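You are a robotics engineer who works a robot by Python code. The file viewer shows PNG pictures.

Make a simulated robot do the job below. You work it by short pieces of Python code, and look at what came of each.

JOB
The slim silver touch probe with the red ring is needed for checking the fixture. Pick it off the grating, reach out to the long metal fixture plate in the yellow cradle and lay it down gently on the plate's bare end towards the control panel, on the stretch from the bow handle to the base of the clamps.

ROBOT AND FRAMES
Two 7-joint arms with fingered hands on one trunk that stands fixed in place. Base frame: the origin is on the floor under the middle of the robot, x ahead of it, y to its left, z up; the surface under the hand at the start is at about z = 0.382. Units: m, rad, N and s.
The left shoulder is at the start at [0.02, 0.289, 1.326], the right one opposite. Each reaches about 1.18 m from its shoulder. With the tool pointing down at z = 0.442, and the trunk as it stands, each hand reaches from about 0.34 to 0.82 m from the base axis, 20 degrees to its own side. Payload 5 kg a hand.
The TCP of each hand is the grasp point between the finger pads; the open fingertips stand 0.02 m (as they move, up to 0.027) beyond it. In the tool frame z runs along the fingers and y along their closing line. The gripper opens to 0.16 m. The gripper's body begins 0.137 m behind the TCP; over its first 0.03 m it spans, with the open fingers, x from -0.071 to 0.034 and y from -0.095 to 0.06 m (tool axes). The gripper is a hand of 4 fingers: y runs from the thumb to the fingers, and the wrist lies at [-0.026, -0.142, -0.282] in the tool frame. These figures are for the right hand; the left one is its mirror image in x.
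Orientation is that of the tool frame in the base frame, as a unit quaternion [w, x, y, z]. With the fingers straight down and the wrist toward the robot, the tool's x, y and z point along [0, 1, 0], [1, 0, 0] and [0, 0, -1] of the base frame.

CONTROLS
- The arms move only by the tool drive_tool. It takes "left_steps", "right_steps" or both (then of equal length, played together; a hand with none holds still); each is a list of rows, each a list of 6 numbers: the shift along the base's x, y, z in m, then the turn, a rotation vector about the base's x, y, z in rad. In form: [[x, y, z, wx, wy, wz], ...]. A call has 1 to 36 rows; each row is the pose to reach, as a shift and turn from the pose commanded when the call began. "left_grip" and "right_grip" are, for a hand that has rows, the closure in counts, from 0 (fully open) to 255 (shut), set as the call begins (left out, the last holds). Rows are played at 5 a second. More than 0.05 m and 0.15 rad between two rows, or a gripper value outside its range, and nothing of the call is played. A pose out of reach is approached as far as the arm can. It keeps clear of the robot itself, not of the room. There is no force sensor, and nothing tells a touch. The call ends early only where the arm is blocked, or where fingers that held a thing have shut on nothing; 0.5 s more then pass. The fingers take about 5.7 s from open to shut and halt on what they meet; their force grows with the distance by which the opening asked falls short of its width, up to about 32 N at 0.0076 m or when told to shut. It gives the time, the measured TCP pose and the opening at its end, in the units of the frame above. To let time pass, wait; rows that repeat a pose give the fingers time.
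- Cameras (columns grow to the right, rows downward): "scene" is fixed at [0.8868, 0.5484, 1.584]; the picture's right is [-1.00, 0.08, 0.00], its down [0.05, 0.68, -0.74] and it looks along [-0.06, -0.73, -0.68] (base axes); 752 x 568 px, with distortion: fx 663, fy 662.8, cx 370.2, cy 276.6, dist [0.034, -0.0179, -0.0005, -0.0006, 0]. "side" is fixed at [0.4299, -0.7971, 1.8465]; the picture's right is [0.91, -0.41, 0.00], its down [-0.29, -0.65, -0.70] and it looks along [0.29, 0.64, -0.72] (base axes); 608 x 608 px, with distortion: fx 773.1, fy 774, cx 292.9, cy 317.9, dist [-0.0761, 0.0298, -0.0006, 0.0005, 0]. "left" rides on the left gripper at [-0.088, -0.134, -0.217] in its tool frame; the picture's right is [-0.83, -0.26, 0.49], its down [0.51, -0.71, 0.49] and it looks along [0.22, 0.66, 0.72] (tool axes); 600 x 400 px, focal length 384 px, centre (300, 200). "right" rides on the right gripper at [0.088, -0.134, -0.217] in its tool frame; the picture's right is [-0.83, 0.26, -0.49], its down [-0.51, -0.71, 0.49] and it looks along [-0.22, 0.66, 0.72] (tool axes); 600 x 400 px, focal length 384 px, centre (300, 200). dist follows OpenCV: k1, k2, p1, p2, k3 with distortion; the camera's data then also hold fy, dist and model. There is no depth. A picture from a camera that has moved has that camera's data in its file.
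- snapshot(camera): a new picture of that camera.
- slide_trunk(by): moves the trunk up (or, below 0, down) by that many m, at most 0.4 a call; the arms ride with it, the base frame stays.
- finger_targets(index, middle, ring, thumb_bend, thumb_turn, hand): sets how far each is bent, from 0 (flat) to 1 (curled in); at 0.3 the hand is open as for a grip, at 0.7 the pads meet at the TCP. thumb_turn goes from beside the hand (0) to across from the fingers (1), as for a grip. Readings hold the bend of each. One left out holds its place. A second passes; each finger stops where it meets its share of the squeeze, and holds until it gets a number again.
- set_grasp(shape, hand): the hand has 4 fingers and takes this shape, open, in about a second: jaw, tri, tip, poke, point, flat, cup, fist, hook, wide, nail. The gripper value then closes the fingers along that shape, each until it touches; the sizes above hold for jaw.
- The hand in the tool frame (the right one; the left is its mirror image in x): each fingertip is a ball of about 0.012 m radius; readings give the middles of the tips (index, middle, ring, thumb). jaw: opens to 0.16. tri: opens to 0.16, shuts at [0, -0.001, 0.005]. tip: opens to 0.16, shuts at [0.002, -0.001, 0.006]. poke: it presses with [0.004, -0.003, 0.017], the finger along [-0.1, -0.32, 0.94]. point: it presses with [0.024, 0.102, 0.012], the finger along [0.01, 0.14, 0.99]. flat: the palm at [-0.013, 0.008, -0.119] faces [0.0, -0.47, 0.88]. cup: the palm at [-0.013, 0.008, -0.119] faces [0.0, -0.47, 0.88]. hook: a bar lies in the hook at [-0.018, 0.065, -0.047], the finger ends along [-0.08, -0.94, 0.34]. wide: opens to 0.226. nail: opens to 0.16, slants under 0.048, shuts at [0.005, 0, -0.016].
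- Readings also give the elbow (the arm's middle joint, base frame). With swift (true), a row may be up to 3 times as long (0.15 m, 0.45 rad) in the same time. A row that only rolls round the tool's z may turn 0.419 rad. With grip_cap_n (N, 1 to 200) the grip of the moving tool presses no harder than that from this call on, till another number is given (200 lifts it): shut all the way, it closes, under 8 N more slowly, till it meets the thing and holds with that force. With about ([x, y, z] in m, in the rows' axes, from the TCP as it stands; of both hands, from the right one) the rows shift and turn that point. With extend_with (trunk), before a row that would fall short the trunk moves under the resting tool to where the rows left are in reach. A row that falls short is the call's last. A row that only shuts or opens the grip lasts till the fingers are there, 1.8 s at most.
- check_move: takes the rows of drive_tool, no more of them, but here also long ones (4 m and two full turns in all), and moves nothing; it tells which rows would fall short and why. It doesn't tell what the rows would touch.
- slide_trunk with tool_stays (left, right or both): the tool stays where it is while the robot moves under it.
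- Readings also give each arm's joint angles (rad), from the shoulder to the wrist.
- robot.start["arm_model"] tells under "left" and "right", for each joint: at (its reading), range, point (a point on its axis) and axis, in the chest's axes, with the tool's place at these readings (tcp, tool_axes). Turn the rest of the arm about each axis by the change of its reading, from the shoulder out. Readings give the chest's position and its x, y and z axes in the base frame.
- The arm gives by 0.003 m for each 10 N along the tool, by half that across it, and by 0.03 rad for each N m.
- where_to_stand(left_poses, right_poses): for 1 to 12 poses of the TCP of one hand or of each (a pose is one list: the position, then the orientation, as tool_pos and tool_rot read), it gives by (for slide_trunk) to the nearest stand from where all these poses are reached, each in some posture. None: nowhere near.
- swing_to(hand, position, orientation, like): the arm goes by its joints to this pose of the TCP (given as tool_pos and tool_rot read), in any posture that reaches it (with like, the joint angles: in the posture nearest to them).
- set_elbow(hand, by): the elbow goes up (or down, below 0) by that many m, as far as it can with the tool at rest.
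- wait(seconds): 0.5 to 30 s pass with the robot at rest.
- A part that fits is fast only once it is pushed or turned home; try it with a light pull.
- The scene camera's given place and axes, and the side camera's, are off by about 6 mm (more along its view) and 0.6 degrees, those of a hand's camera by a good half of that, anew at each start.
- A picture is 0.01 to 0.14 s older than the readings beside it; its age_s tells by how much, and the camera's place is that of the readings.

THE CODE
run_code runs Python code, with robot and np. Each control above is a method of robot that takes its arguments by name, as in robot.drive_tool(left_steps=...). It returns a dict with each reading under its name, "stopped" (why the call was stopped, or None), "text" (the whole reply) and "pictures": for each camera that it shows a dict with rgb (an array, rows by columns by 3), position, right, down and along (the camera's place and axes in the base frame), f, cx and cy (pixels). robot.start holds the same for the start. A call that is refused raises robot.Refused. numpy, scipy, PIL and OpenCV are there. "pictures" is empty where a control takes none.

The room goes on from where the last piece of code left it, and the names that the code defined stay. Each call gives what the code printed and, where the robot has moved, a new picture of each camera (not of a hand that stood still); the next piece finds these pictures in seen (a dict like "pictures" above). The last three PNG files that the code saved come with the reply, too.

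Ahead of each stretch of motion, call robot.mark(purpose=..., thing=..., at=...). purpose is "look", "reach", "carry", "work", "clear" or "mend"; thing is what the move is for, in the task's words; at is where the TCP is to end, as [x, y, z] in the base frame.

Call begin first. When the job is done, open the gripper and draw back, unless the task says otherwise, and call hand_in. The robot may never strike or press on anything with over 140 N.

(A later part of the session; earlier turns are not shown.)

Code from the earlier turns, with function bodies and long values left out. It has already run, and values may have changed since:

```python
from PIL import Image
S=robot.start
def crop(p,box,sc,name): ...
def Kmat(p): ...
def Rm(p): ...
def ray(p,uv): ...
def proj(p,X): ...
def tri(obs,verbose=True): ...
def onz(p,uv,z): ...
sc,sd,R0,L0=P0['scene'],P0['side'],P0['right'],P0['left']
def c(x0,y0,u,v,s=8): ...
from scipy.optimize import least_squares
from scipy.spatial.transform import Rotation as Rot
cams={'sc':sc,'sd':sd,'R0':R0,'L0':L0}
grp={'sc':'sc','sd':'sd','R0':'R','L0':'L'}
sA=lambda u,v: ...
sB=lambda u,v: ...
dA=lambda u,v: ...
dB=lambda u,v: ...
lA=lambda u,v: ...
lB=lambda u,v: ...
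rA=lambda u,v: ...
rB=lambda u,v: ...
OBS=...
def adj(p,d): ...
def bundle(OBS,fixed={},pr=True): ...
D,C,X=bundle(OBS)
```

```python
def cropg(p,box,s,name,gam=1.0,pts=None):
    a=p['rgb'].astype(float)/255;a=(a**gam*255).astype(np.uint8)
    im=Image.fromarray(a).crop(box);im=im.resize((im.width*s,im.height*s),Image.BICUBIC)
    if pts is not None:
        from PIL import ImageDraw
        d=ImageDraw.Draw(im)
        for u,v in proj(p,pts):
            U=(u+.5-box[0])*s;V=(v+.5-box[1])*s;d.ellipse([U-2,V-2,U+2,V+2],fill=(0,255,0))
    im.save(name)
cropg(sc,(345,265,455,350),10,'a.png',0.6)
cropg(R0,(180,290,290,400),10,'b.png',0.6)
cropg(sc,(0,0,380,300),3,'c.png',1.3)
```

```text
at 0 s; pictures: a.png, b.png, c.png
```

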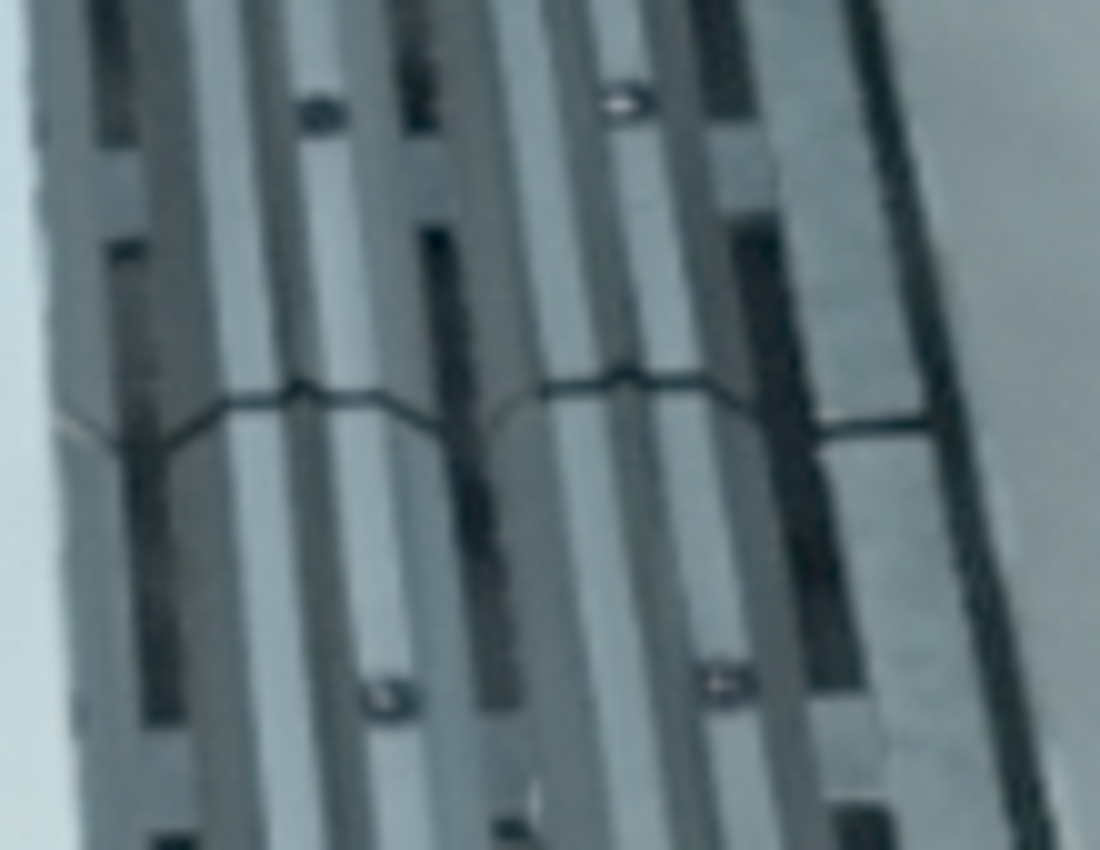

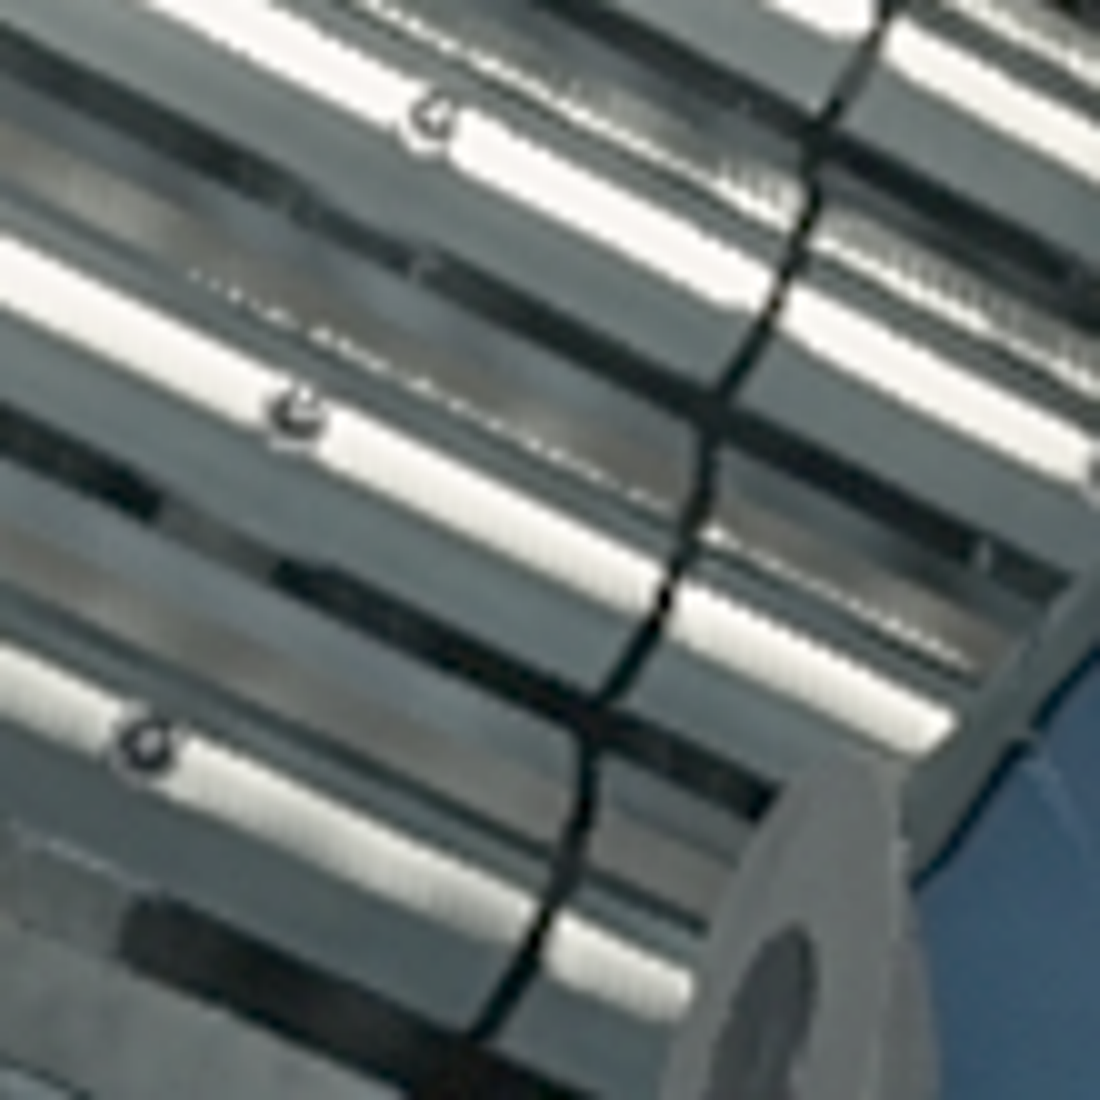

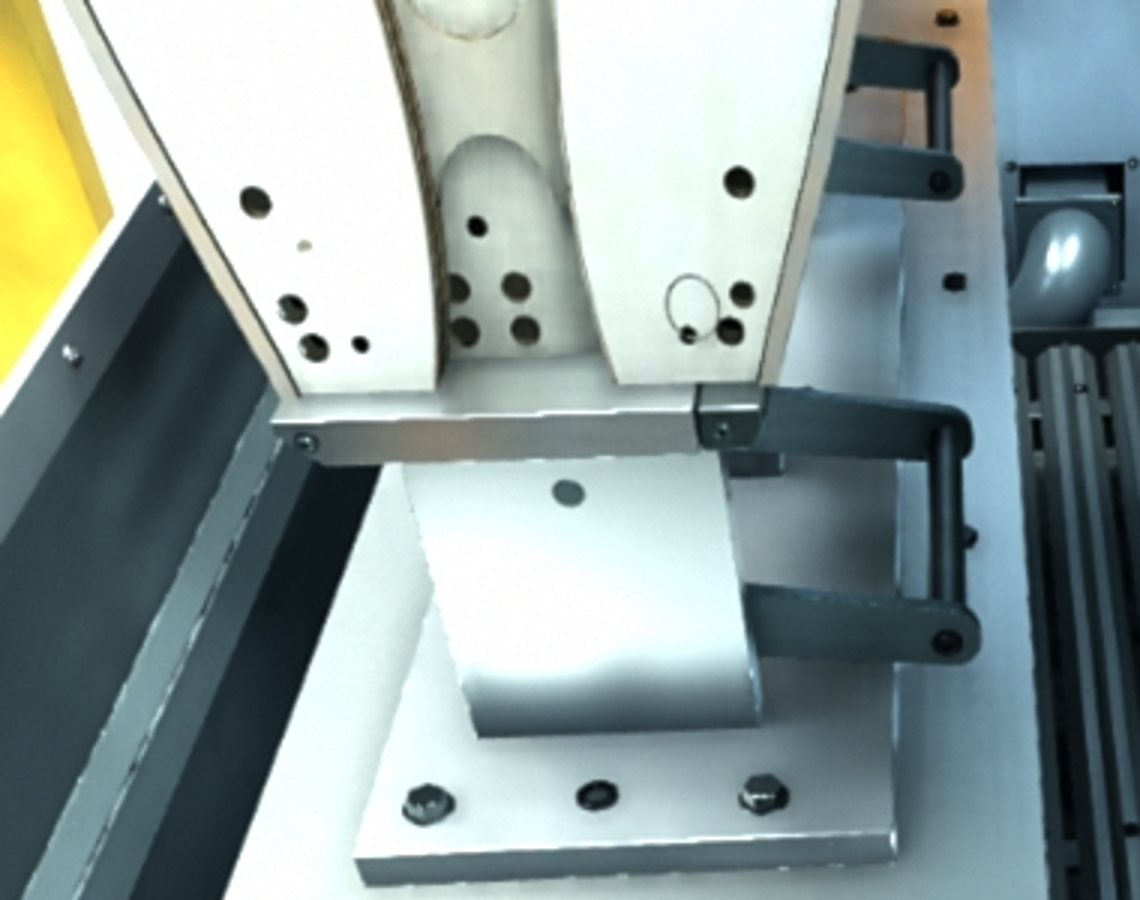

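```python
sC=lambda u,v:c(345,265,u,v,10); rC=lambda u,v:c(180,290,u,v,10)
def ony(p,uv,y):
    o,v=ray(p,uv); return o+v*(y-o[1])/v[1]
def onx(p,uv,x):
    o,v=ray(p,uv); return o+v*(x-o[0])/v[0]
a=tri([(C['sc'],sC(380,398)),(C['R0'],rC(657,627))])
b=tri([(C['sc'],sC(703,381)),(C['R0'],rC(533,965))])
tri([(C['sc'],sC(391,699)),(C['R0'],rC(298,413))]);tri([(C['sc'],sC(725,683)),(C['R0'],rC(146,744))])
ys=(a[1]+b[1])/2
for uv in [(165,448),(222,405),(280,402),(300,388),(322,400),(380,398),(440,432),(485,430),(540,390),(605,387),(625,375),(703,381),(762,417),(815,432),(930,423)]:
    print(uv,ony(C['sc'],sC(*uv),ys).round(4))
print('probe widths')
for l,r in [((299,322),(378,318)),((303,440),(402,435)),((318,590),(421,580)),((320,675),(447,670)),((350,760),(440,755))]:
    A=onz(C['sc'],c(370,420,*l),.516);B=onz(C['sc'],c(370,420,*r),.516);print(A.round(4),B.round(4),np.linalg.norm(A-B).round(4))
for l,r in [((366,492),(450,462)),((285,345),(372,315)),((218,228),(315,192)),((205,175),(275,148))]:
    A=onz(C['sd'],c(250,460,*l),.516);B=onz(C['sd'],c(250,460,*r),.516);print(A.round(4),B.round(4),np.linalg.norm(A-B).round(4))
print('clamp handle');tri([(C['sc'],c(0,0,947,640,3)),(C['R0'],rA(385,383))])
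tri([(C['sd'],dB(1012,236)),(C['sc'],c(0,0,945,430,3))])
print('door corner');tri([(C['sc'],c(0,0,760,405,3)),(C['sd'],dA(700,608))])
for uv in [(712,500),(722,350),(770,150),(840,0)]: print(onx(C['sd'],dA(*uv),0.99).round(3))
print(robot.start['text'])
```

```text
[ 0.7878 -0.5229  0.5146] [array([-0.1, -0.1]), array([-0. ,  0.1])]
[ 0.7136 -0.5231  0.515 ] [array([-0.1, -0.1]), array([-0. ,  0.1])]
[ 0.7935 -0.4271  0.5181] [array([-0.1, -0.1]), array([-0.1,  0.1])]
[ 0.7201 -0.427   0.5177] [array([0.1, 0. ]), array([ 0.1, -0. ])]
(165, 448) [ 0.837  -0.523   0.5015]
(222, 405) [ 0.8239 -0.523   0.5146]
(280, 402) [ 0.8106 -0.523   0.5146]
(300, 388) [ 0.8061 -0.523   0.5188]
(322, 400) [ 0.801  -0.523   0.5146]
(380, 398) [ 0.7877 -0.523   0.5144]
(440, 432) [ 0.7737 -0.523   0.5025]
(485, 430) [ 0.7633 -0.523   0.5024]
(540, 390) [ 0.751  -0.523   0.5146]
(605, 387) [ 0.7361 -0.523   0.5145]
(625, 375) [ 0.7316 -0.523   0.5181]
(703, 381) [ 0.7135 -0.523   0.515 ]
(762, 417) [ 0.6993 -0.523   0.5024]
(815, 432) [ 0.6867 -0.523   0.4966]
(930, 423) [ 0.66   -0.523   0.4978]
probe widths
[ 0.7763 -0.1173  0.516 ] [ 0.7582 -0.1172  0.516 ] 0.0182
[ 0.7787 -0.0874  0.516 ] [ 0.7564 -0.0872  0.516 ] 0.0223
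[ 0.7794 -0.0508  0.516 ] [ 0.7566 -0.0517  0.516 ] 0.0229
[ 0.7812 -0.031   0.516 ] [ 0.7537 -0.0303  0.516 ] 0.0276
[ 0.777  -0.0112  0.516 ] [ 0.7577 -0.011   0.516 ] 0.0193
[ 0.7573 -0.1087  0.516 ] [ 0.7791 -0.1096  0.516 ] 0.0219
[ 0.756  -0.0637  0.516 ] [ 0.779  -0.0648  0.516 ] 0.023
[ 0.7544 -0.0265  0.516 ] [ 0.7807 -0.0269  0.516 ] 0.0263
[ 0.7576 -0.0111  0.516 ] [ 0.7768 -0.0111  0.516 ] 0.0192
clamp handle
[ 0.9156 -0.2185  1.009 ] [array([0.6, 0.7]), array([ 0.9, -0.5])]
[ 0.9152 -0.4082  1.01  ] [array([ 0.7, -0.2]), array([0.5, 0.2])]
door corner
[ 0.9776 -0.1329  1.189 ] [array([0.7, 0.4]), array([ 0.7, -0.3])]
[ 0.99  -0.111  1.23 ]
[ 0.99  -0.099  1.301]
[ 0.99  -0.107  1.399]
[ 0.99  -0.132  1.471]
time: 0.0
left_tool_pos: [0.679, 0.2355, 1.2079]
left_tool_rot: [-0.002, 0.707, 0.707, 0.0]
left_gripper_width: 0.1595
left_shape: jaw
left_bend: [0.3, 0.3, 0.3, 0.3, 0.97]
left_fingertips: [[-0.0116, 0.0908, 0.0054], [0.0197, 0.0927, 0.0065], [0.0484, 0.0937, 0.0004], [-0.0003, -0.0933, 0.0032]]
left_joint angles: [2.826, -0.042, 0.03, 1.969, 0.002, -0.206, 0.051]
left_elbow: [0.1909, 0.2684, 1.7397]
right_tool_pos: [0.632, -0.3495, 1.1504]
right_tool_rot: [-0.002, 0.707, 0.707, 0.0]
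right_gripper_width: 0.1599
right_shape: jaw
right_bend: [0.3, 0.3, 0.3, 0.3, 0.97]
right_fingertips: [[0.0112, 0.0907, 0.0045], [-0.0191, 0.0919, 0.006], [-0.0482, 0.0929, -0.0001], [-0.0001, -0.0931, 0.0032]]
right_joint angles: [2.822, 0.171, -0.103, 2.119, -0.232, -0.042, 0.033]
right_elbow: [0.1905, -0.3672, 1.7332]
trunk travel left (down, up): [-0.327, 0.363]
chest position: [0.0073, -0.0012, 1.3256]
chest axes: [[1.0, 0.0, -0.0065], [0.0, 1.0, 0.0008], [0.0065, -0.0008, 1.0]]
at 0 s; pictures: none, as the robot has not moved
```

```python
cropg(sc,(460,300,590,450),7,'a.png',0.8)
cropg(sc,(410,0,600,100),6,'b.png',0.7)
cropg(sd,(0,0,260,260),4,'c.png',0.8)
qd=[0,0.70711,0.70711,0]
for h in ['right','left']:
    for px in [0.96,0.98,1.0,1.02,1.05]:
        r=robot.where_to_stand(**{h+'_poses':[[0.767,-0.065,0.51]+qd,[px,0.02,0.97]+qd,[px,0.02,1.03]+qd]})
        print(h,px,r['text'])
```

```text
right 0.96 by: None
right 0.98 by: None
right 1.0 by: None
right 1.02 by: None
right 1.05 by: None
left 0.96 by: None
left 0.98 by: None
left 1.0 by: None
left 1.02 by: None
left 1.05 by: None
at 0 s; pictures: scene, side, a.png, b.png, c.png
```

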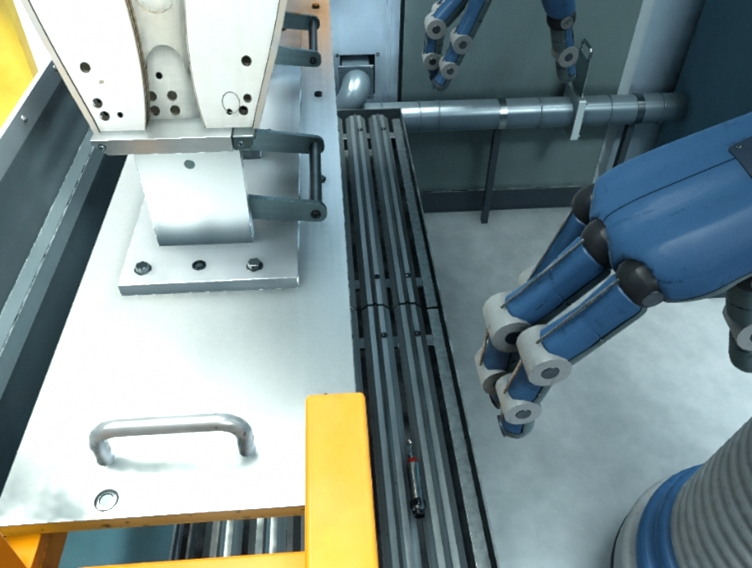

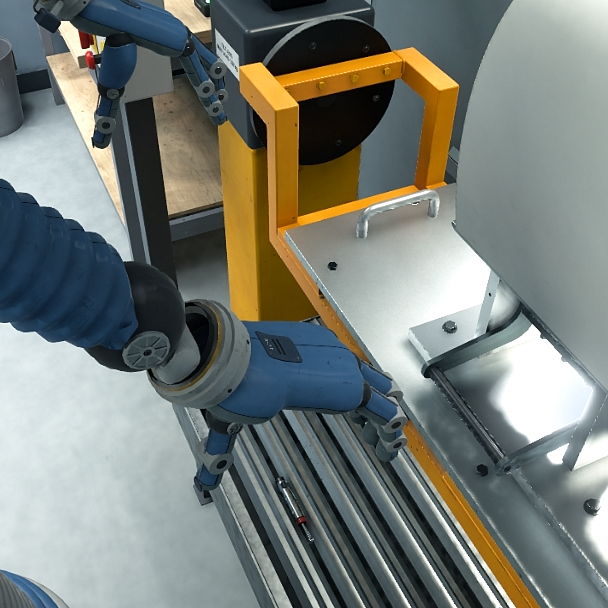

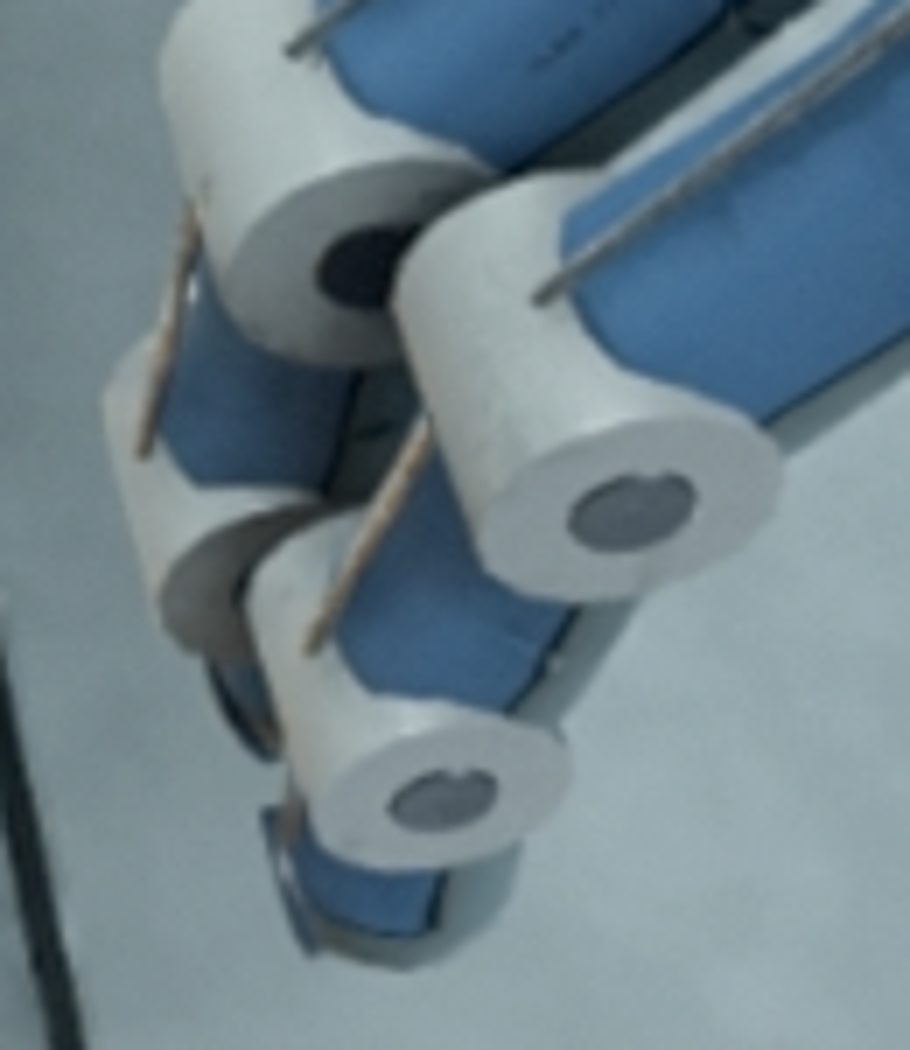

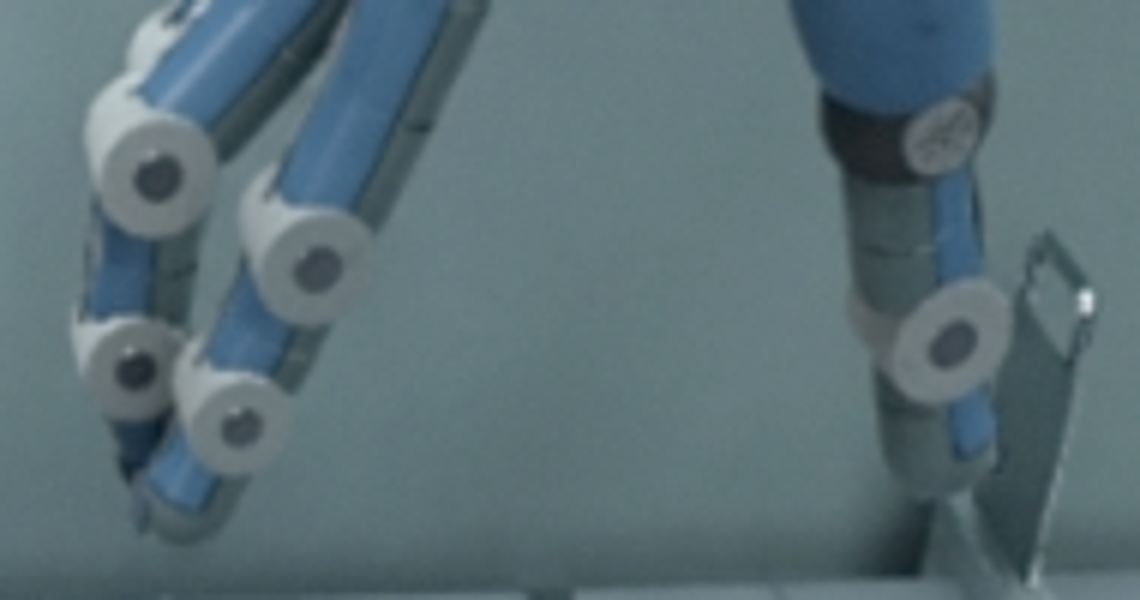

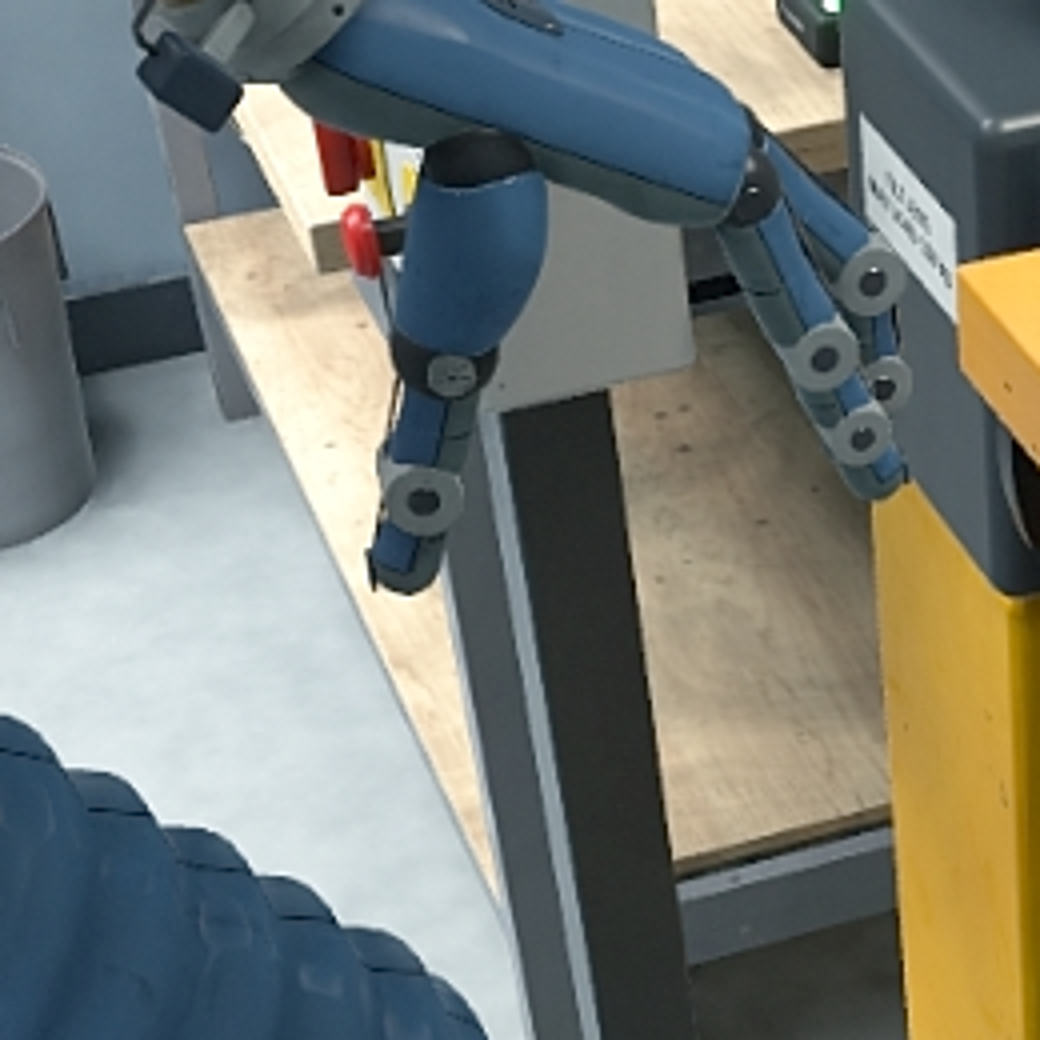

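```python
Rd=np.array([[0,1,0],[1,0,0],[0,0,-1.]])
def q_of(R):
    q=Rot.from_matrix(R).as_quat();return [float(q[3]),*map(float,q[:3])]
def R_of(q): return Rot.from_quat([*q[1:],q[0]]).as_matrix()
def ori(yaw=0,pitch=0,roll=0):
    # pitch>0: fingers lean forward (wrist back)
    return (Rot.from_euler('z',yaw,degrees=True)*Rot.from_euler('y',-pitch,degrees=True)*Rot.from_euler('x',roll,degrees=True)).as_matrix()@Rd
for h in ['right','left']:
    print(h,'pick',robot.where_to_stand(**{h+'_poses':[[0.767,-0.065,0.51]+qd]})['text'])
    for yaw in ([0,20] if h=='right' else [0,-20]):
      for pit in [0,10,20]:
        print(h,yaw,pit,[(px,robot.where_to_stand(**{h+'_poses':[[px,0.0,0.97]+q_of(ori(yaw,pit))]})['text']) for px in [0.93,0.96,0.99,1.02,1.05]])
```

```text
right pick by: -0.3
right 0 0 [(0.93, 'by: 0.0'), (0.96, 'by: None'), (0.99, 'by: None'), (1.02, 'by: None'), (1.05, 'by: None')]
right 0 10 [(0.93, 'by: 0.0'), (0.96, 'by: 0.0'), (0.99, 'by: None'), (1.02, 'by: None'), (1.05, 'by: None')]
right 0 20 [(0.93, 'by: -0.1'), (0.96, 'by: -0.1'), (0.99, 'by: -0.1'), (1.02, 'by: -0.1'), (1.05, 'by: None')]
right 20 0 [(0.93, 'by: 0.0'), (0.96, 'by: None'), (0.99, 'by: None'), (1.02, 'by: None'), (1.05, 'by: None')]
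right 20 10 [(0.93, 'by: 0.0'), (0.96, 'by: 0.0'), (0.99, 'by: None'), (1.02, 'by: None'), (1.05, 'by: None')]
right 20 20 [(0.93, 'by: -0.1'), (0.96, 'by: -0.1'), (0.99, 'by: -0.1'), (1.02, 'by: -0.1'), (1.05, 'by: None')]
left pick by: -0.3
left 0 0 [(0.93, 'by: 0.0'), (0.96, 'by: None'), (0.99, 'by: None'), (1.02, 'by: None'), (1.05, 'by: None')]
left 0 10 [(0.93, 'by: 0.0'), (0.96, 'by: 0.0'), (0.99, 'by: None'), (1.02, 'by: None'), (1.05, 'by: None')]
left 0 20 [(0.93, 'by: -0.1'), (0.96, 'by: -0.1'), (0.99, 'by: -0.1'), (1.02, 'by: -0.1'), (1.05, 'by: None')]
left -20 0 [(0.93, 'by: 0.0'), (0.96, 'by: None'), (0.99, 'by: None'), (1.02, 'by: None'), (1.05, 'by: None')]
left -20 10 [(0.93, 'by: 0.0'), (0.96, 'by: 0.0'), (0.99, 'by: None'), (1.02, 'by: None'), (1.05, 'by: None')]
left -20 20 [(0.93, 'by: -0.1'), (0.96, 'by: -0.1'), (0.99, 'by: -0.1'), (1.02, 'by: -0.1'), (1.05, 'by: None')]
at 0 s; pictures: scene, side
```

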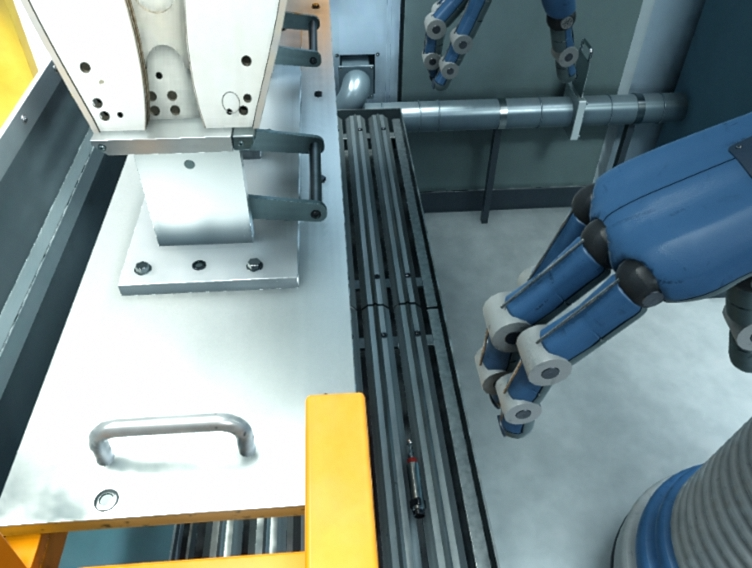

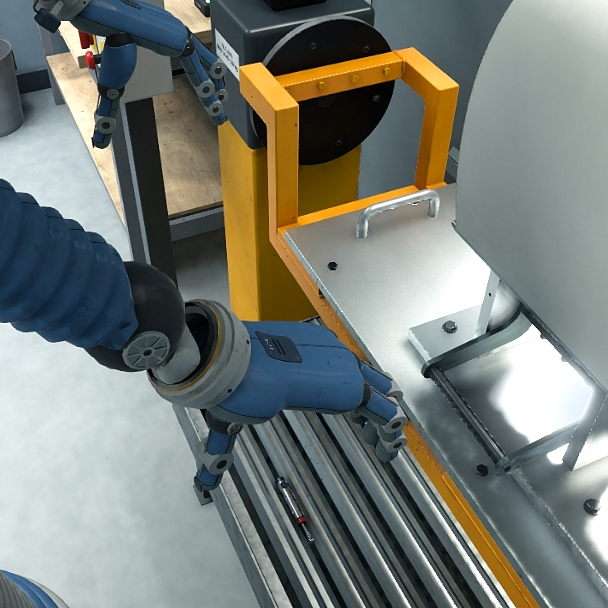

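```python
def rows_from(p0,R0_,poses):
    return [list(map(float,np.r_[np.array(p)-p0,Rot.from_matrix(R@R0_.T).as_rotvec()])) for p,R in poses]
pR=np.array(S['right_tool_pos']);RR=R_of(S['right_tool_rot'])
pL=np.array(S['left_tool_pos']);RL=R_of(S['left_tool_rot'])
r=robot.check_move(right_steps=rows_from(pR,RR,[([0.70,-0.15,0.8],ori()),([0.767,-0.065,0.60],ori()),([0.767,-0.065,0.55],ori()),([0.767,-0.065,0.50],ori())]))
print(r['text'])
for pit in [0,10,15,20]:
  for yaw in [0,20]:
    r=robot.check_move(right_steps=rows_from(pR,RR,[([0.8,-0.05,1.05],ori(yaw,pit))]+[([px,0.02,0.97],ori(yaw,pit)) for px in np.arange(0.94,1.08,0.02)]))
    print(pit,yaw,r['text'])
```

```text
every row is in reach
right fingertips at the last pose, as now bent (base frame): [[0.857, -0.053, 0.497], [0.858, -0.083, 0.496], [0.859, -0.112, 0.502], [0.673, -0.064, 0.499]]
0 0 right hand would fall short: row 4, 5, 6, 7, 8, 9 (row 4: the arm is stretched; short by 0.003 m and 0.0 rad; no clear posture reaches the last pose from here; with extend_with the robot looks for a place from which the rows are in reach)
right fingertips at the last pose, as now bent (base frame): [[1.17, 0.032, 0.967], [1.171, 0.002, 0.966], [1.172, -0.027, 0.972], [0.986, 0.021, 0.969]]
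0 20 right hand would fall short: row 4, 5, 6, 7, 8, 9 (row 4: the arm is stretched; short by 0.006 m and 0.0 rad; no clear posture reaches the last pose from here; with extend_with the robot looks for a place from which the rows are in reach)
right fingertips at the last pose, as now bent (base frame): [[1.161, 0.063, 0.967], [1.172, 0.035, 0.966], [1.183, 0.008, 0.972], [0.992, -0.011, 0.969]]
10 0 right hand would fall short: row 7, 8, 9 (row 7: the arm is stretched; short by 0.022 m and 0.0 rad; no clear posture reaches the last pose from here; with extend_with the robot looks for a place from which the rows are in reach)
right fingertips at the last pose, as now bent (base frame): [[1.17, 0.032, 0.983], [1.171, 0.002, 0.982], [1.171, -0.027, 0.989], [0.988, 0.021, 0.953]]
10 20 right hand would fall short: row 7, 8, 9 (row 7: the arm is stretched; short by 0.022 m and 0.0 rad; no clear posture reaches the last pose from here; with extend_with the robot looks for a place from which the rows are in reach)
right fingertips at the last pose, as now bent (base frame): [[1.16, 0.062, 0.983], [1.172, 0.035, 0.982], [1.181, 0.007, 0.989], [0.994, -0.01, 0.953]]
15 0 right hand would fall short: row 8, 9 (row 8: the arm is stretched; short by 0.022 m and 0.0 rad; no clear posture reaches the last pose from here; with extend_with the robot looks for a place from which the rows are in reach)
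right fingertips at the last pose, as now bent (base frame): [[1.168, 0.032, 0.991], [1.169, 0.002, 0.99], [1.169, -0.027, 0.997], [0.99, 0.021, 0.945]]
15 20 right hand would fall short: row 8, 9 (row 8: the arm is stretched; short by 0.022 m and 0.0 rad; no clear posture reaches the last pose from here; with extend_with the robot looks for a place from which the rows are in reach)
right fingertips at the last pose, as now bent (base frame): [[1.159, 0.062, 0.991], [1.17, 0.034, 0.99], [1.18, 0.007, 0.997], [0.995, -0.009, 0.945]]
20 0 right hand would fall short: row 8, 9 (row 8: the arm is stretched; short by 0.006 m and 0.0 rad; no clear posture reaches the last pose from here; with extend_with the robot looks for a place from which the rows are in reach)
right fingertips at the last pose, as now bent (base frame): [[1.166, 0.032, 0.999], [1.167, 0.002, 0.998], [1.166, -0.027, 1.004], [0.993, 0.021, 0.937]]
20 20 right hand would fall short: row 8, 9 (row 8: the arm is stretched; short by 0.005 m and 0.0 rad; no clear posture reaches the last pose from here; with extend_with the robot looks for a place from which the rows are in reach)
right fingertips at the last pose, as now bent (base frame): [[1.157, 0.061, 0.999], [1.169, 0.034, 0.998], [1.177, 0.006, 1.004], [0.998, -0.008, 0.937]]
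at 0 s; pictures: scene, side
```

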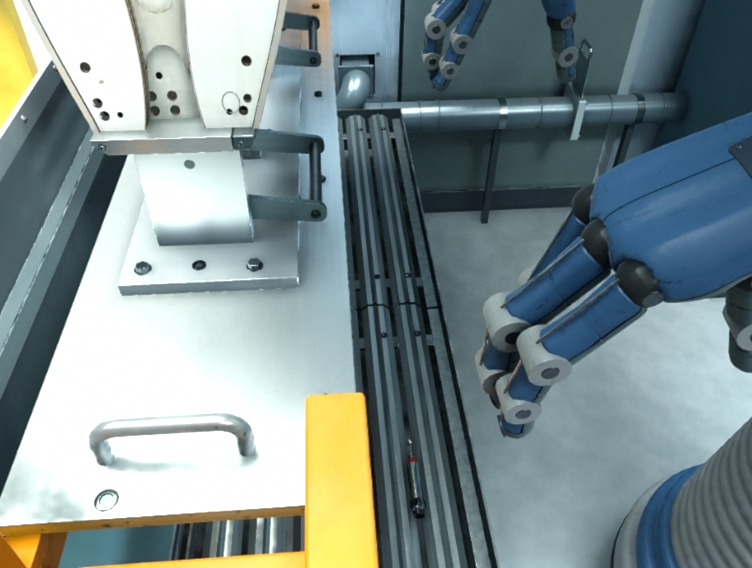

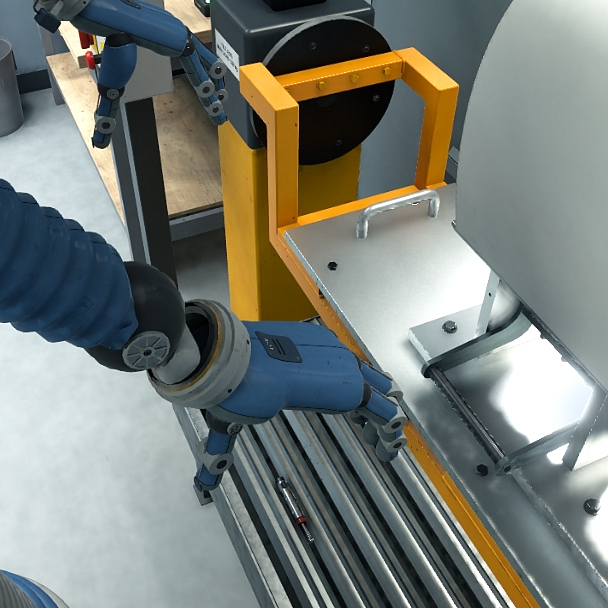

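```python
def tips_w(r,h):
    return np.array(r[h+'_tool_pos'])+np.array(r[h+'_fingertips'])@R_of(r[h+'_tool_rot']).T
def circ(p,box,s,name,cent,rad=0.012,gam=0.8,pts=None):
    from PIL import ImageDraw
    a=p['rgb'].astype(float)/255;a=(a**gam*255).astype(np.uint8)
    im=Image.fromarray(a).crop(box);im=im.resize((im.width*s,im.height*s),Image.BICUBIC);d=ImageDraw.Draw(im)
    T=lambda uv:((uv[0]+.5-box[0])*s,(uv[1]+.5-box[1])*s)
    for X_ in cent:
        v=X_-p['position'];v/=np.linalg.norm(v);e1=np.cross(v,[0,0,1.]);e1/=np.linalg.norm(e1);e2=np.cross(v,e1)
        t=np.linspace(0,2*np.pi,30);P=X_+rad*(np.outer(np.cos(t),e1)+np.outer(np.sin(t),e2))
        for uv in proj(p,P):
            U,V=T(uv);d.ellipse([U-1,V-1,U+1,V+1],fill=(255,255,0))
    if pts is not None:
        for uv in proj(p,pts):
            U,V=T(uv);d.ellipse([U-2,V-2,U+2,V+2],fill=(0,255,0))
    if name: im.save(name)
    return im
TL=tips_w(S,'left');TR=tips_w(S,'right')
def stack(ims,name):
    W=max(i.width for i in ims);H=sum(i.height for i in ims);o=Image.new('RGB',(W,H));y=0
    for i in ims:o.paste(i,(0,y));y+=i.height
    o.save(name)
stack([circ(C['sc'],(460,370,590,450),7,None,TL),circ(C['sc'],(410,40,600,100),6,None,TR)],'a.png')
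stack([circ(C['sd'],(80,90,240,160),7,None,TL),circ(C['sd'],(180,410,420,500),5,None,TR)],'b.png')
stack([circ(C['R0'],(280,130,420,240),5,None,TR),circ(C['L0'],(180,130,320,240),5,None,TL)],'c.png')
```

```text
at 0 s; pictures: a.png, b.png, c.png
```

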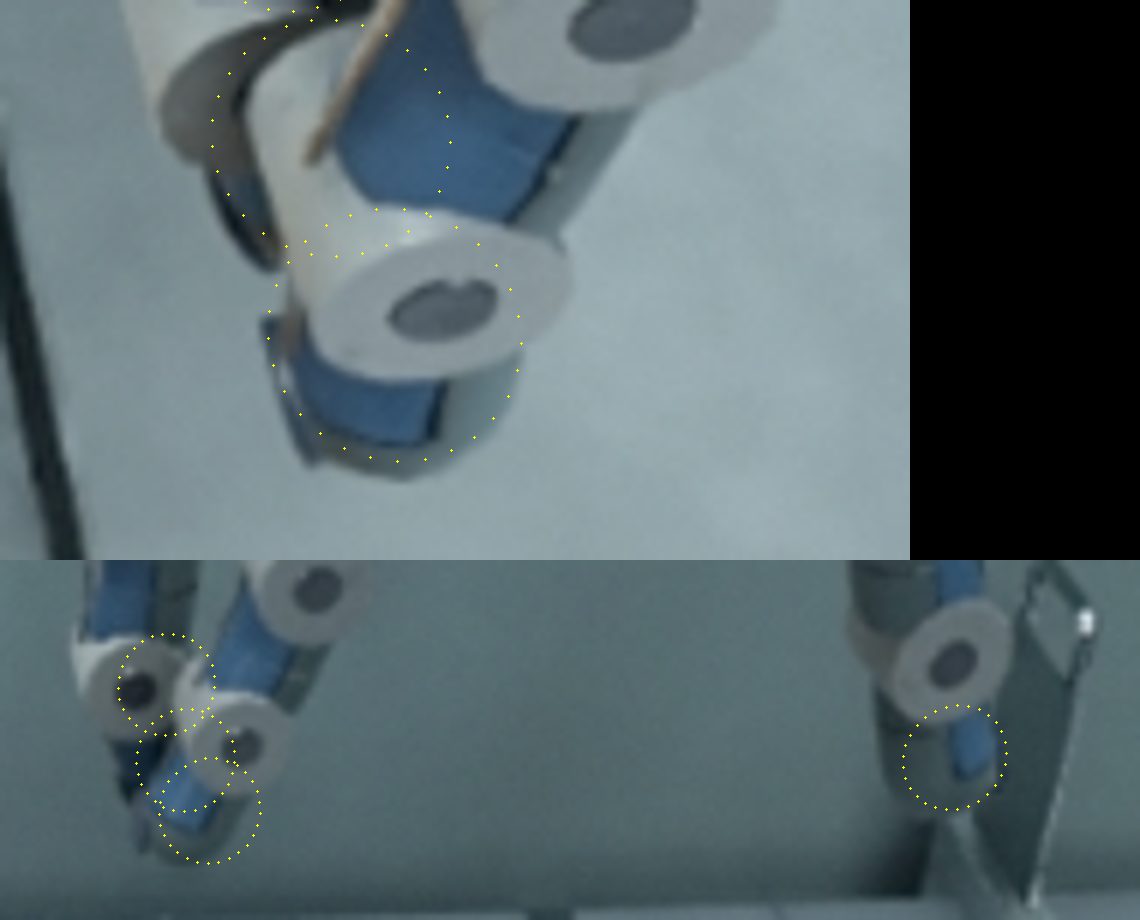

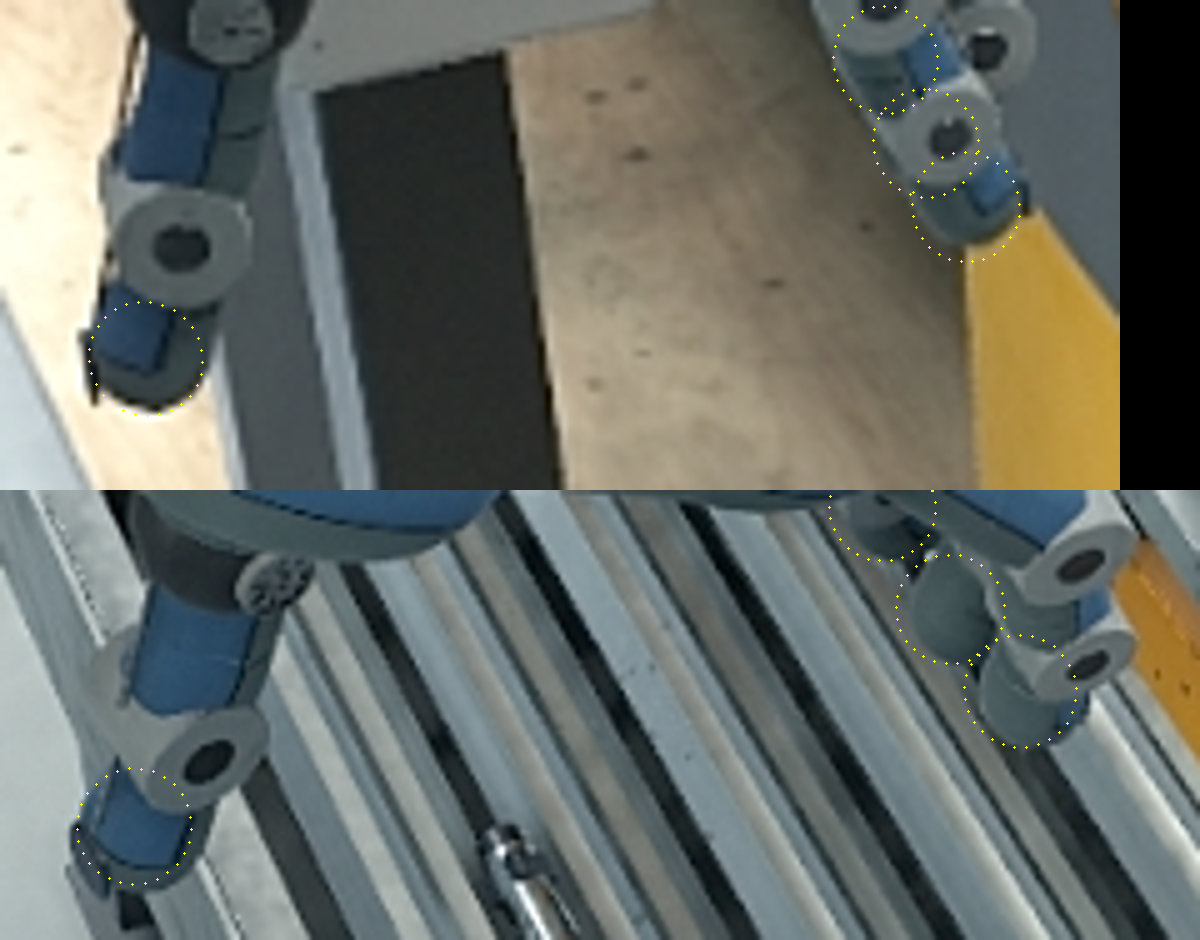

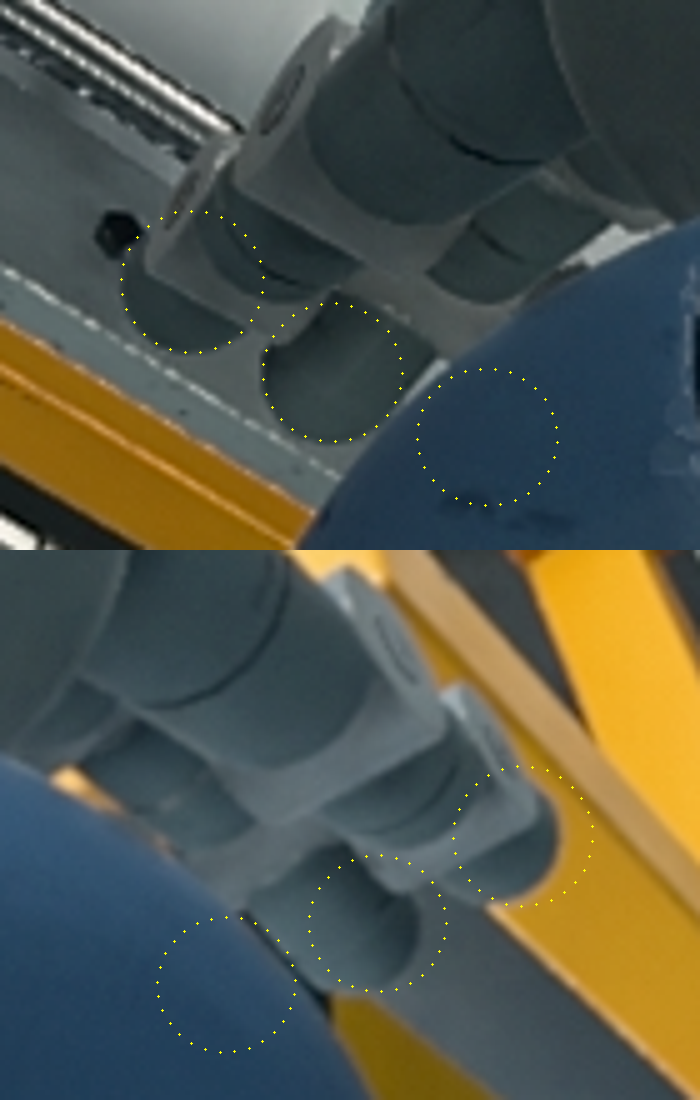

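```python
FIX={}
def addfix(n,Xw,d,sig=0.001):
    OBS[n]={k:tuple(proj(C[k],Xw)[0]+np.array(o)) for k,o in d.items()};FIX[n]=(np.array(Xw),sig)
addfix('Lring',TL[2],{'sc':(0,12/7)})
addfix('Lthumb',TL[3],{'sd':(2/7,-3/7)})
addfix('Lindex',TL[0],{'sd':(2/7,-2),'L0':(-6.4,-.4)})
addfix('Lmid',TL[1],{'L0':(-5.6,.4)})
addfix('Rindex',TR[0],{'sc':(-20/6,-2/6),'R0':(0,0)})
addfix('Rmid',TR[1],{'sd':(2.2,0),'R0':(0,.2)})
addfix('Rring',TR[2],{'sd':(2.2,0)})
addfix('Rthumb',TR[3],{'sd':(.6,1.2),'sc':(-14/6,-.5)})
D,C,X=bundle(OBS,FIX)
```

```text
sc [-0.0036 -0.0009  0.0075  0.0051 -0.0038 -0.0053]
sd [0.0001 0.0006 0.0098 0.004  0.008  0.0024]
R [-0.     -0.0004  0.0003 -0.0027 -0.0007 -0.01  ]
L [ 0.0036  0.0007 -0.0025  0.0023  0.002   0.0047]
ring [ 0.7641 -0.1154  0.5267] [0.0017 0.0014 0.0029] {'sc': (0.5, 0.1), 'sd': (0.5, 0.1), 'R0': (-0.1, -0.2)}
ball [ 0.7646 -0.1565  0.5209] [0.0017 0.0014 0.003 ] {'sc': (-0.0, 0.0), 'sd': (-0.1, -0.1), 'R0': (0.1, 0.0)}
back [ 0.7645 -0.0115  0.5199] [0.0016 0.0014 0.0029] {'sc': (0.1, -0.1), 'sd': (0.4, -0.2), 'R0': (0.2, 0.0), 'L0': (-0.1, 0.5)}
base_top [ 0.9389 -0.1195  0.9817] [0.0011 0.0009 0.0012] {'sc': (-0.1, -0.8), 'sd': (0.3, 0.3), 'L0': (-0.1, 0.6), 'R0': (-0.3, -0.2)}
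base_bot [ 0.94   -0.1199  0.9623] [0.0011 0.001  0.0013] {'sc': (-0.2, -0.0), 'sd': (0.0, -1.0), 'L0': (0.2, 0.3), 'R0': (0.1, 0.6)}
bolt1 [ 0.9963 -0.144   0.9863] [0.0012 0.001  0.0012] {'sc': (0.2, -0.1), 'sd': (0.3, 0.3), 'L0': (-0.3, -0.4), 'R0': (-0.5, 0.1)}
bolt2 [ 1.0719 -0.1503  0.9839] [0.0015 0.0012 0.0015] {'sc': (0.1, 0.5), 'L0': (0.1, -0.9), 'R0': (-0.3, 0.1)}
bolt3 [ 1.1456 -0.1476  0.986 ] [0.0017 0.0014 0.0016] {'sc': (0.1, 0.2), 'R0': (0.2, -0.1)}
hex1 [0.9047 0.0747 0.9659] [0.0014 0.001  0.0017] {'sd': (-0.1, 0.1), 'L0': (-0.1, -0.1)}
hex2 [ 0.9031 -0.3735  0.9664] [0.0013 0.001  0.0014] {'sd': (-0.8, 0.0), 'R0': (0.2, 0.3), 'sc': (-1.1, -0.2)}
foot1 [0.9913 0.1324 0.9613] [0.0013 0.001  0.0015] {'sc': (-0.7, -0.5), 'sd': (-0.6, 0.1), 'L0': (-0.1, 0.9)}
foot2 [1.1397 0.1322 0.9606] [0.0017 0.0013 0.0017] {'sc': (0.0, 0.0), 'sd': (0.1, -0.0)}
corner [0.8725 0.1994 0.9597] [0.0016 0.0013 0.0021] {'sd': (-0.4, 0.4), 'L0': (-0.3, -0.3)}
hole [1.1278 0.1798 0.963 ] [0.0019 0.0013 0.0022] {'sc': (0.2, 0.3), 'L0': (0.1, -0.7)}
s1 [ 0.7168 -0.4253  0.5256] [0.0018 0.0023 0.0041] {'sc': (-0.1, -0.1), 'R0': (-0.1, 0.1)}
s2 [ 0.7892 -0.4247  0.5269] [0.0019 0.0024 0.0041] {'sc': (-0.0, -0.0), 'R0': (-0.0, 0.0)}
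ytop1 [0.9141 0.2375 1.1859] [0.001  0.0011 0.0012] {'sc': (0.1, 0.0), 'sd': (0.2, -0.1)}
ytop2 [0.8721 0.2376 1.1859] [0.0009 0.0011 0.0012] {'sc': (0.0, 0.0), 'sd': (0.1, -0.0)}
ytopfar [1.1905 0.2362 1.1502] [0.0023 0.0016 0.0018] {'sd': (-0.0, 0.1), 'L0': (-0.1, -0.1)}
ytopfar2 [1.2309 0.2357 1.1521] [0.0024 0.0017 0.0019] {'sd': (0.0, -0.1), 'L0': (0.1, 0.0)}
Lring [0.7724 0.2839 1.2075] [0.0008 0.0009 0.001 ] {'sc': (-0.1, 0.0)}
Lthumb [0.5859 0.2349 1.2044] [0.0008 0.001  0.0009] {'sd': (-0.2, -0.3)}
Lindex [0.7702 0.2246 1.203 ] [0.0008 0.0008 0.0008] {'sd': (0.1, -0.1), 'L0': (0.3, 0.1)}
Lmid [0.7717 0.2557 1.2014] [0.0009 0.0008 0.0009] {'L0': (0.2, -0.1)}
Rindex [ 0.7228 -0.3384  1.1456] [0.0007 0.0007 0.0007] {'sc': (0.4, 0.4), 'R0': (0.2, -0.2)}
Rmid [ 0.7239 -0.3686  1.144 ] [0.0007 0.0006 0.0008] {'sd': (-0.2, 0.2), 'R0': (0.1, -0.2)}
Rring [ 0.725  -0.3976  1.1502] [0.0007 0.0008 0.0009] {'sd': (-0.0, 0.1)}
Rthumb [ 0.5385 -0.3499  1.1475] [0.0007 0.0008 0.0008] {'sd': (0.2, -0.1), 'sc': (0.2, 0.1)}
at 0 s; pictures: none, as the robot has not moved
```

```python
from scipy.spatial.transform import Slerp
cmd={'p':pR.copy(),'R':RR.copy()}
def ease(n):
    t=np.arange(1,n+1)/n; return t*t*(3-2*t)
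def bez(P,s):
    P=np.array(P,float);u=np.linspace(0,1,400)
    from math import comb
    n=len(P)-1;B=sum(np.outer(comb(n,i)*u**i*(1-u)**(n-i),P[i]) for i in range(n+1))
    L=np.r_[0,np.cumsum(np.linalg.norm(np.diff(B,axis=0),axis=1))]
    return np.stack([np.interp(s*L[-1],L,B[:,k]) for k in range(3)],1)
def play(poses,**kw):
    rows=rows_from(cmd['p'],cmd['R'],poses)
    r=robot.drive_tool(right_steps=rows,**kw)
    cmd['p']=np.array(poses[-1][0],float);cmd['R']=poses[-1][1]
    show(r);return r
def show(r):
    print('stopped',r['stopped'])
    for k in r:
        if k.startswith('right') or k in('time','chest position'): print(k,r[k])
    print('tips',tips_w(r,'right').round(4))
hover=np.array([0.7645,-0.074,0.570])
robot.mark(purpose='reach',thing='touch probe',at=[0.7645,-0.074,0.517])
r=robot.set_grasp(shape='nail',hand='right');show(r)
s=ease(24)
pts=bez([pR,[0.66,-0.22,0.95],[0.7645,-0.074,0.72],hover],s)
sl=Slerp([0,1],Rot.from_matrix([RR,ori()]))
print(np.linalg.norm(np.diff(pts,axis=0),axis=1).max())
r=play([(p,sl(t).as_matrix()) for p,t in zip(pts,s)],right_grip=201)
```

```text
stopped None
time 0.9
right_tool_pos [0.6322, -0.3481, 1.1506]
right_tool_rot [-0.002, 0.708, 0.707, 0.0]
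right_gripper_width 0.1521
right_shape nail
right_bend [0.3, 0.9, 0.94, 0.3, 0.97]
right_fingertips [[-0.0002, 0.0907, 0.0035], [-0.0161, -0.0048, -0.0658], [-0.0447, -0.0112, -0.0831], [-0.0001, -0.0931, 0.0032]]
right_joint angles [2.824, 0.169, -0.105, 2.121, -0.232, -0.044, 0.035]
right_elbow [0.1888, -0.3661, 1.7319]
chest position [0.0071, -0.0012, 1.3256]
tips [[ 0.7229 -0.3484  1.1468]
 [ 0.6276 -0.3644  1.2164]
 [ 0.6212 -0.393   1.2336]
 [ 0.5391 -0.3481  1.1477]]
0.04137026599023087
stopped None
time 6.4
right_tool_pos [0.7651, -0.0709, 0.569]
right_tool_rot [0.003, 0.706, 0.708, -0.002]
right_gripper_width 0.0348
right_shape nail
right_bend [0.71, 0.93, 0.95, 0.44, 1.0]
right_fingertips [[0.0054, 0.0296, -0.0155], [-0.0166, -0.0059, -0.074], [-0.045, -0.0118, -0.0875], [0.0028, -0.031, -0.0173]]
right_joint angles [1.415, -0.244, 0.07, 1.037, 0.71, 0.353, -0.564]
right_elbow [0.4431, -0.1807, 1.2252]
right joints allow a turn about the tool's z of [0.873, -1.047]
chest position [0.0107, 0.0021, 1.3252]
tips [[ 0.7947 -0.0653  0.5845]
 [ 0.7591 -0.087   0.6431]
 [ 0.7533 -0.1153  0.6568]
 [ 0.7341 -0.0681  0.5862]]
at 6 s; pictures: scene, right, side
```

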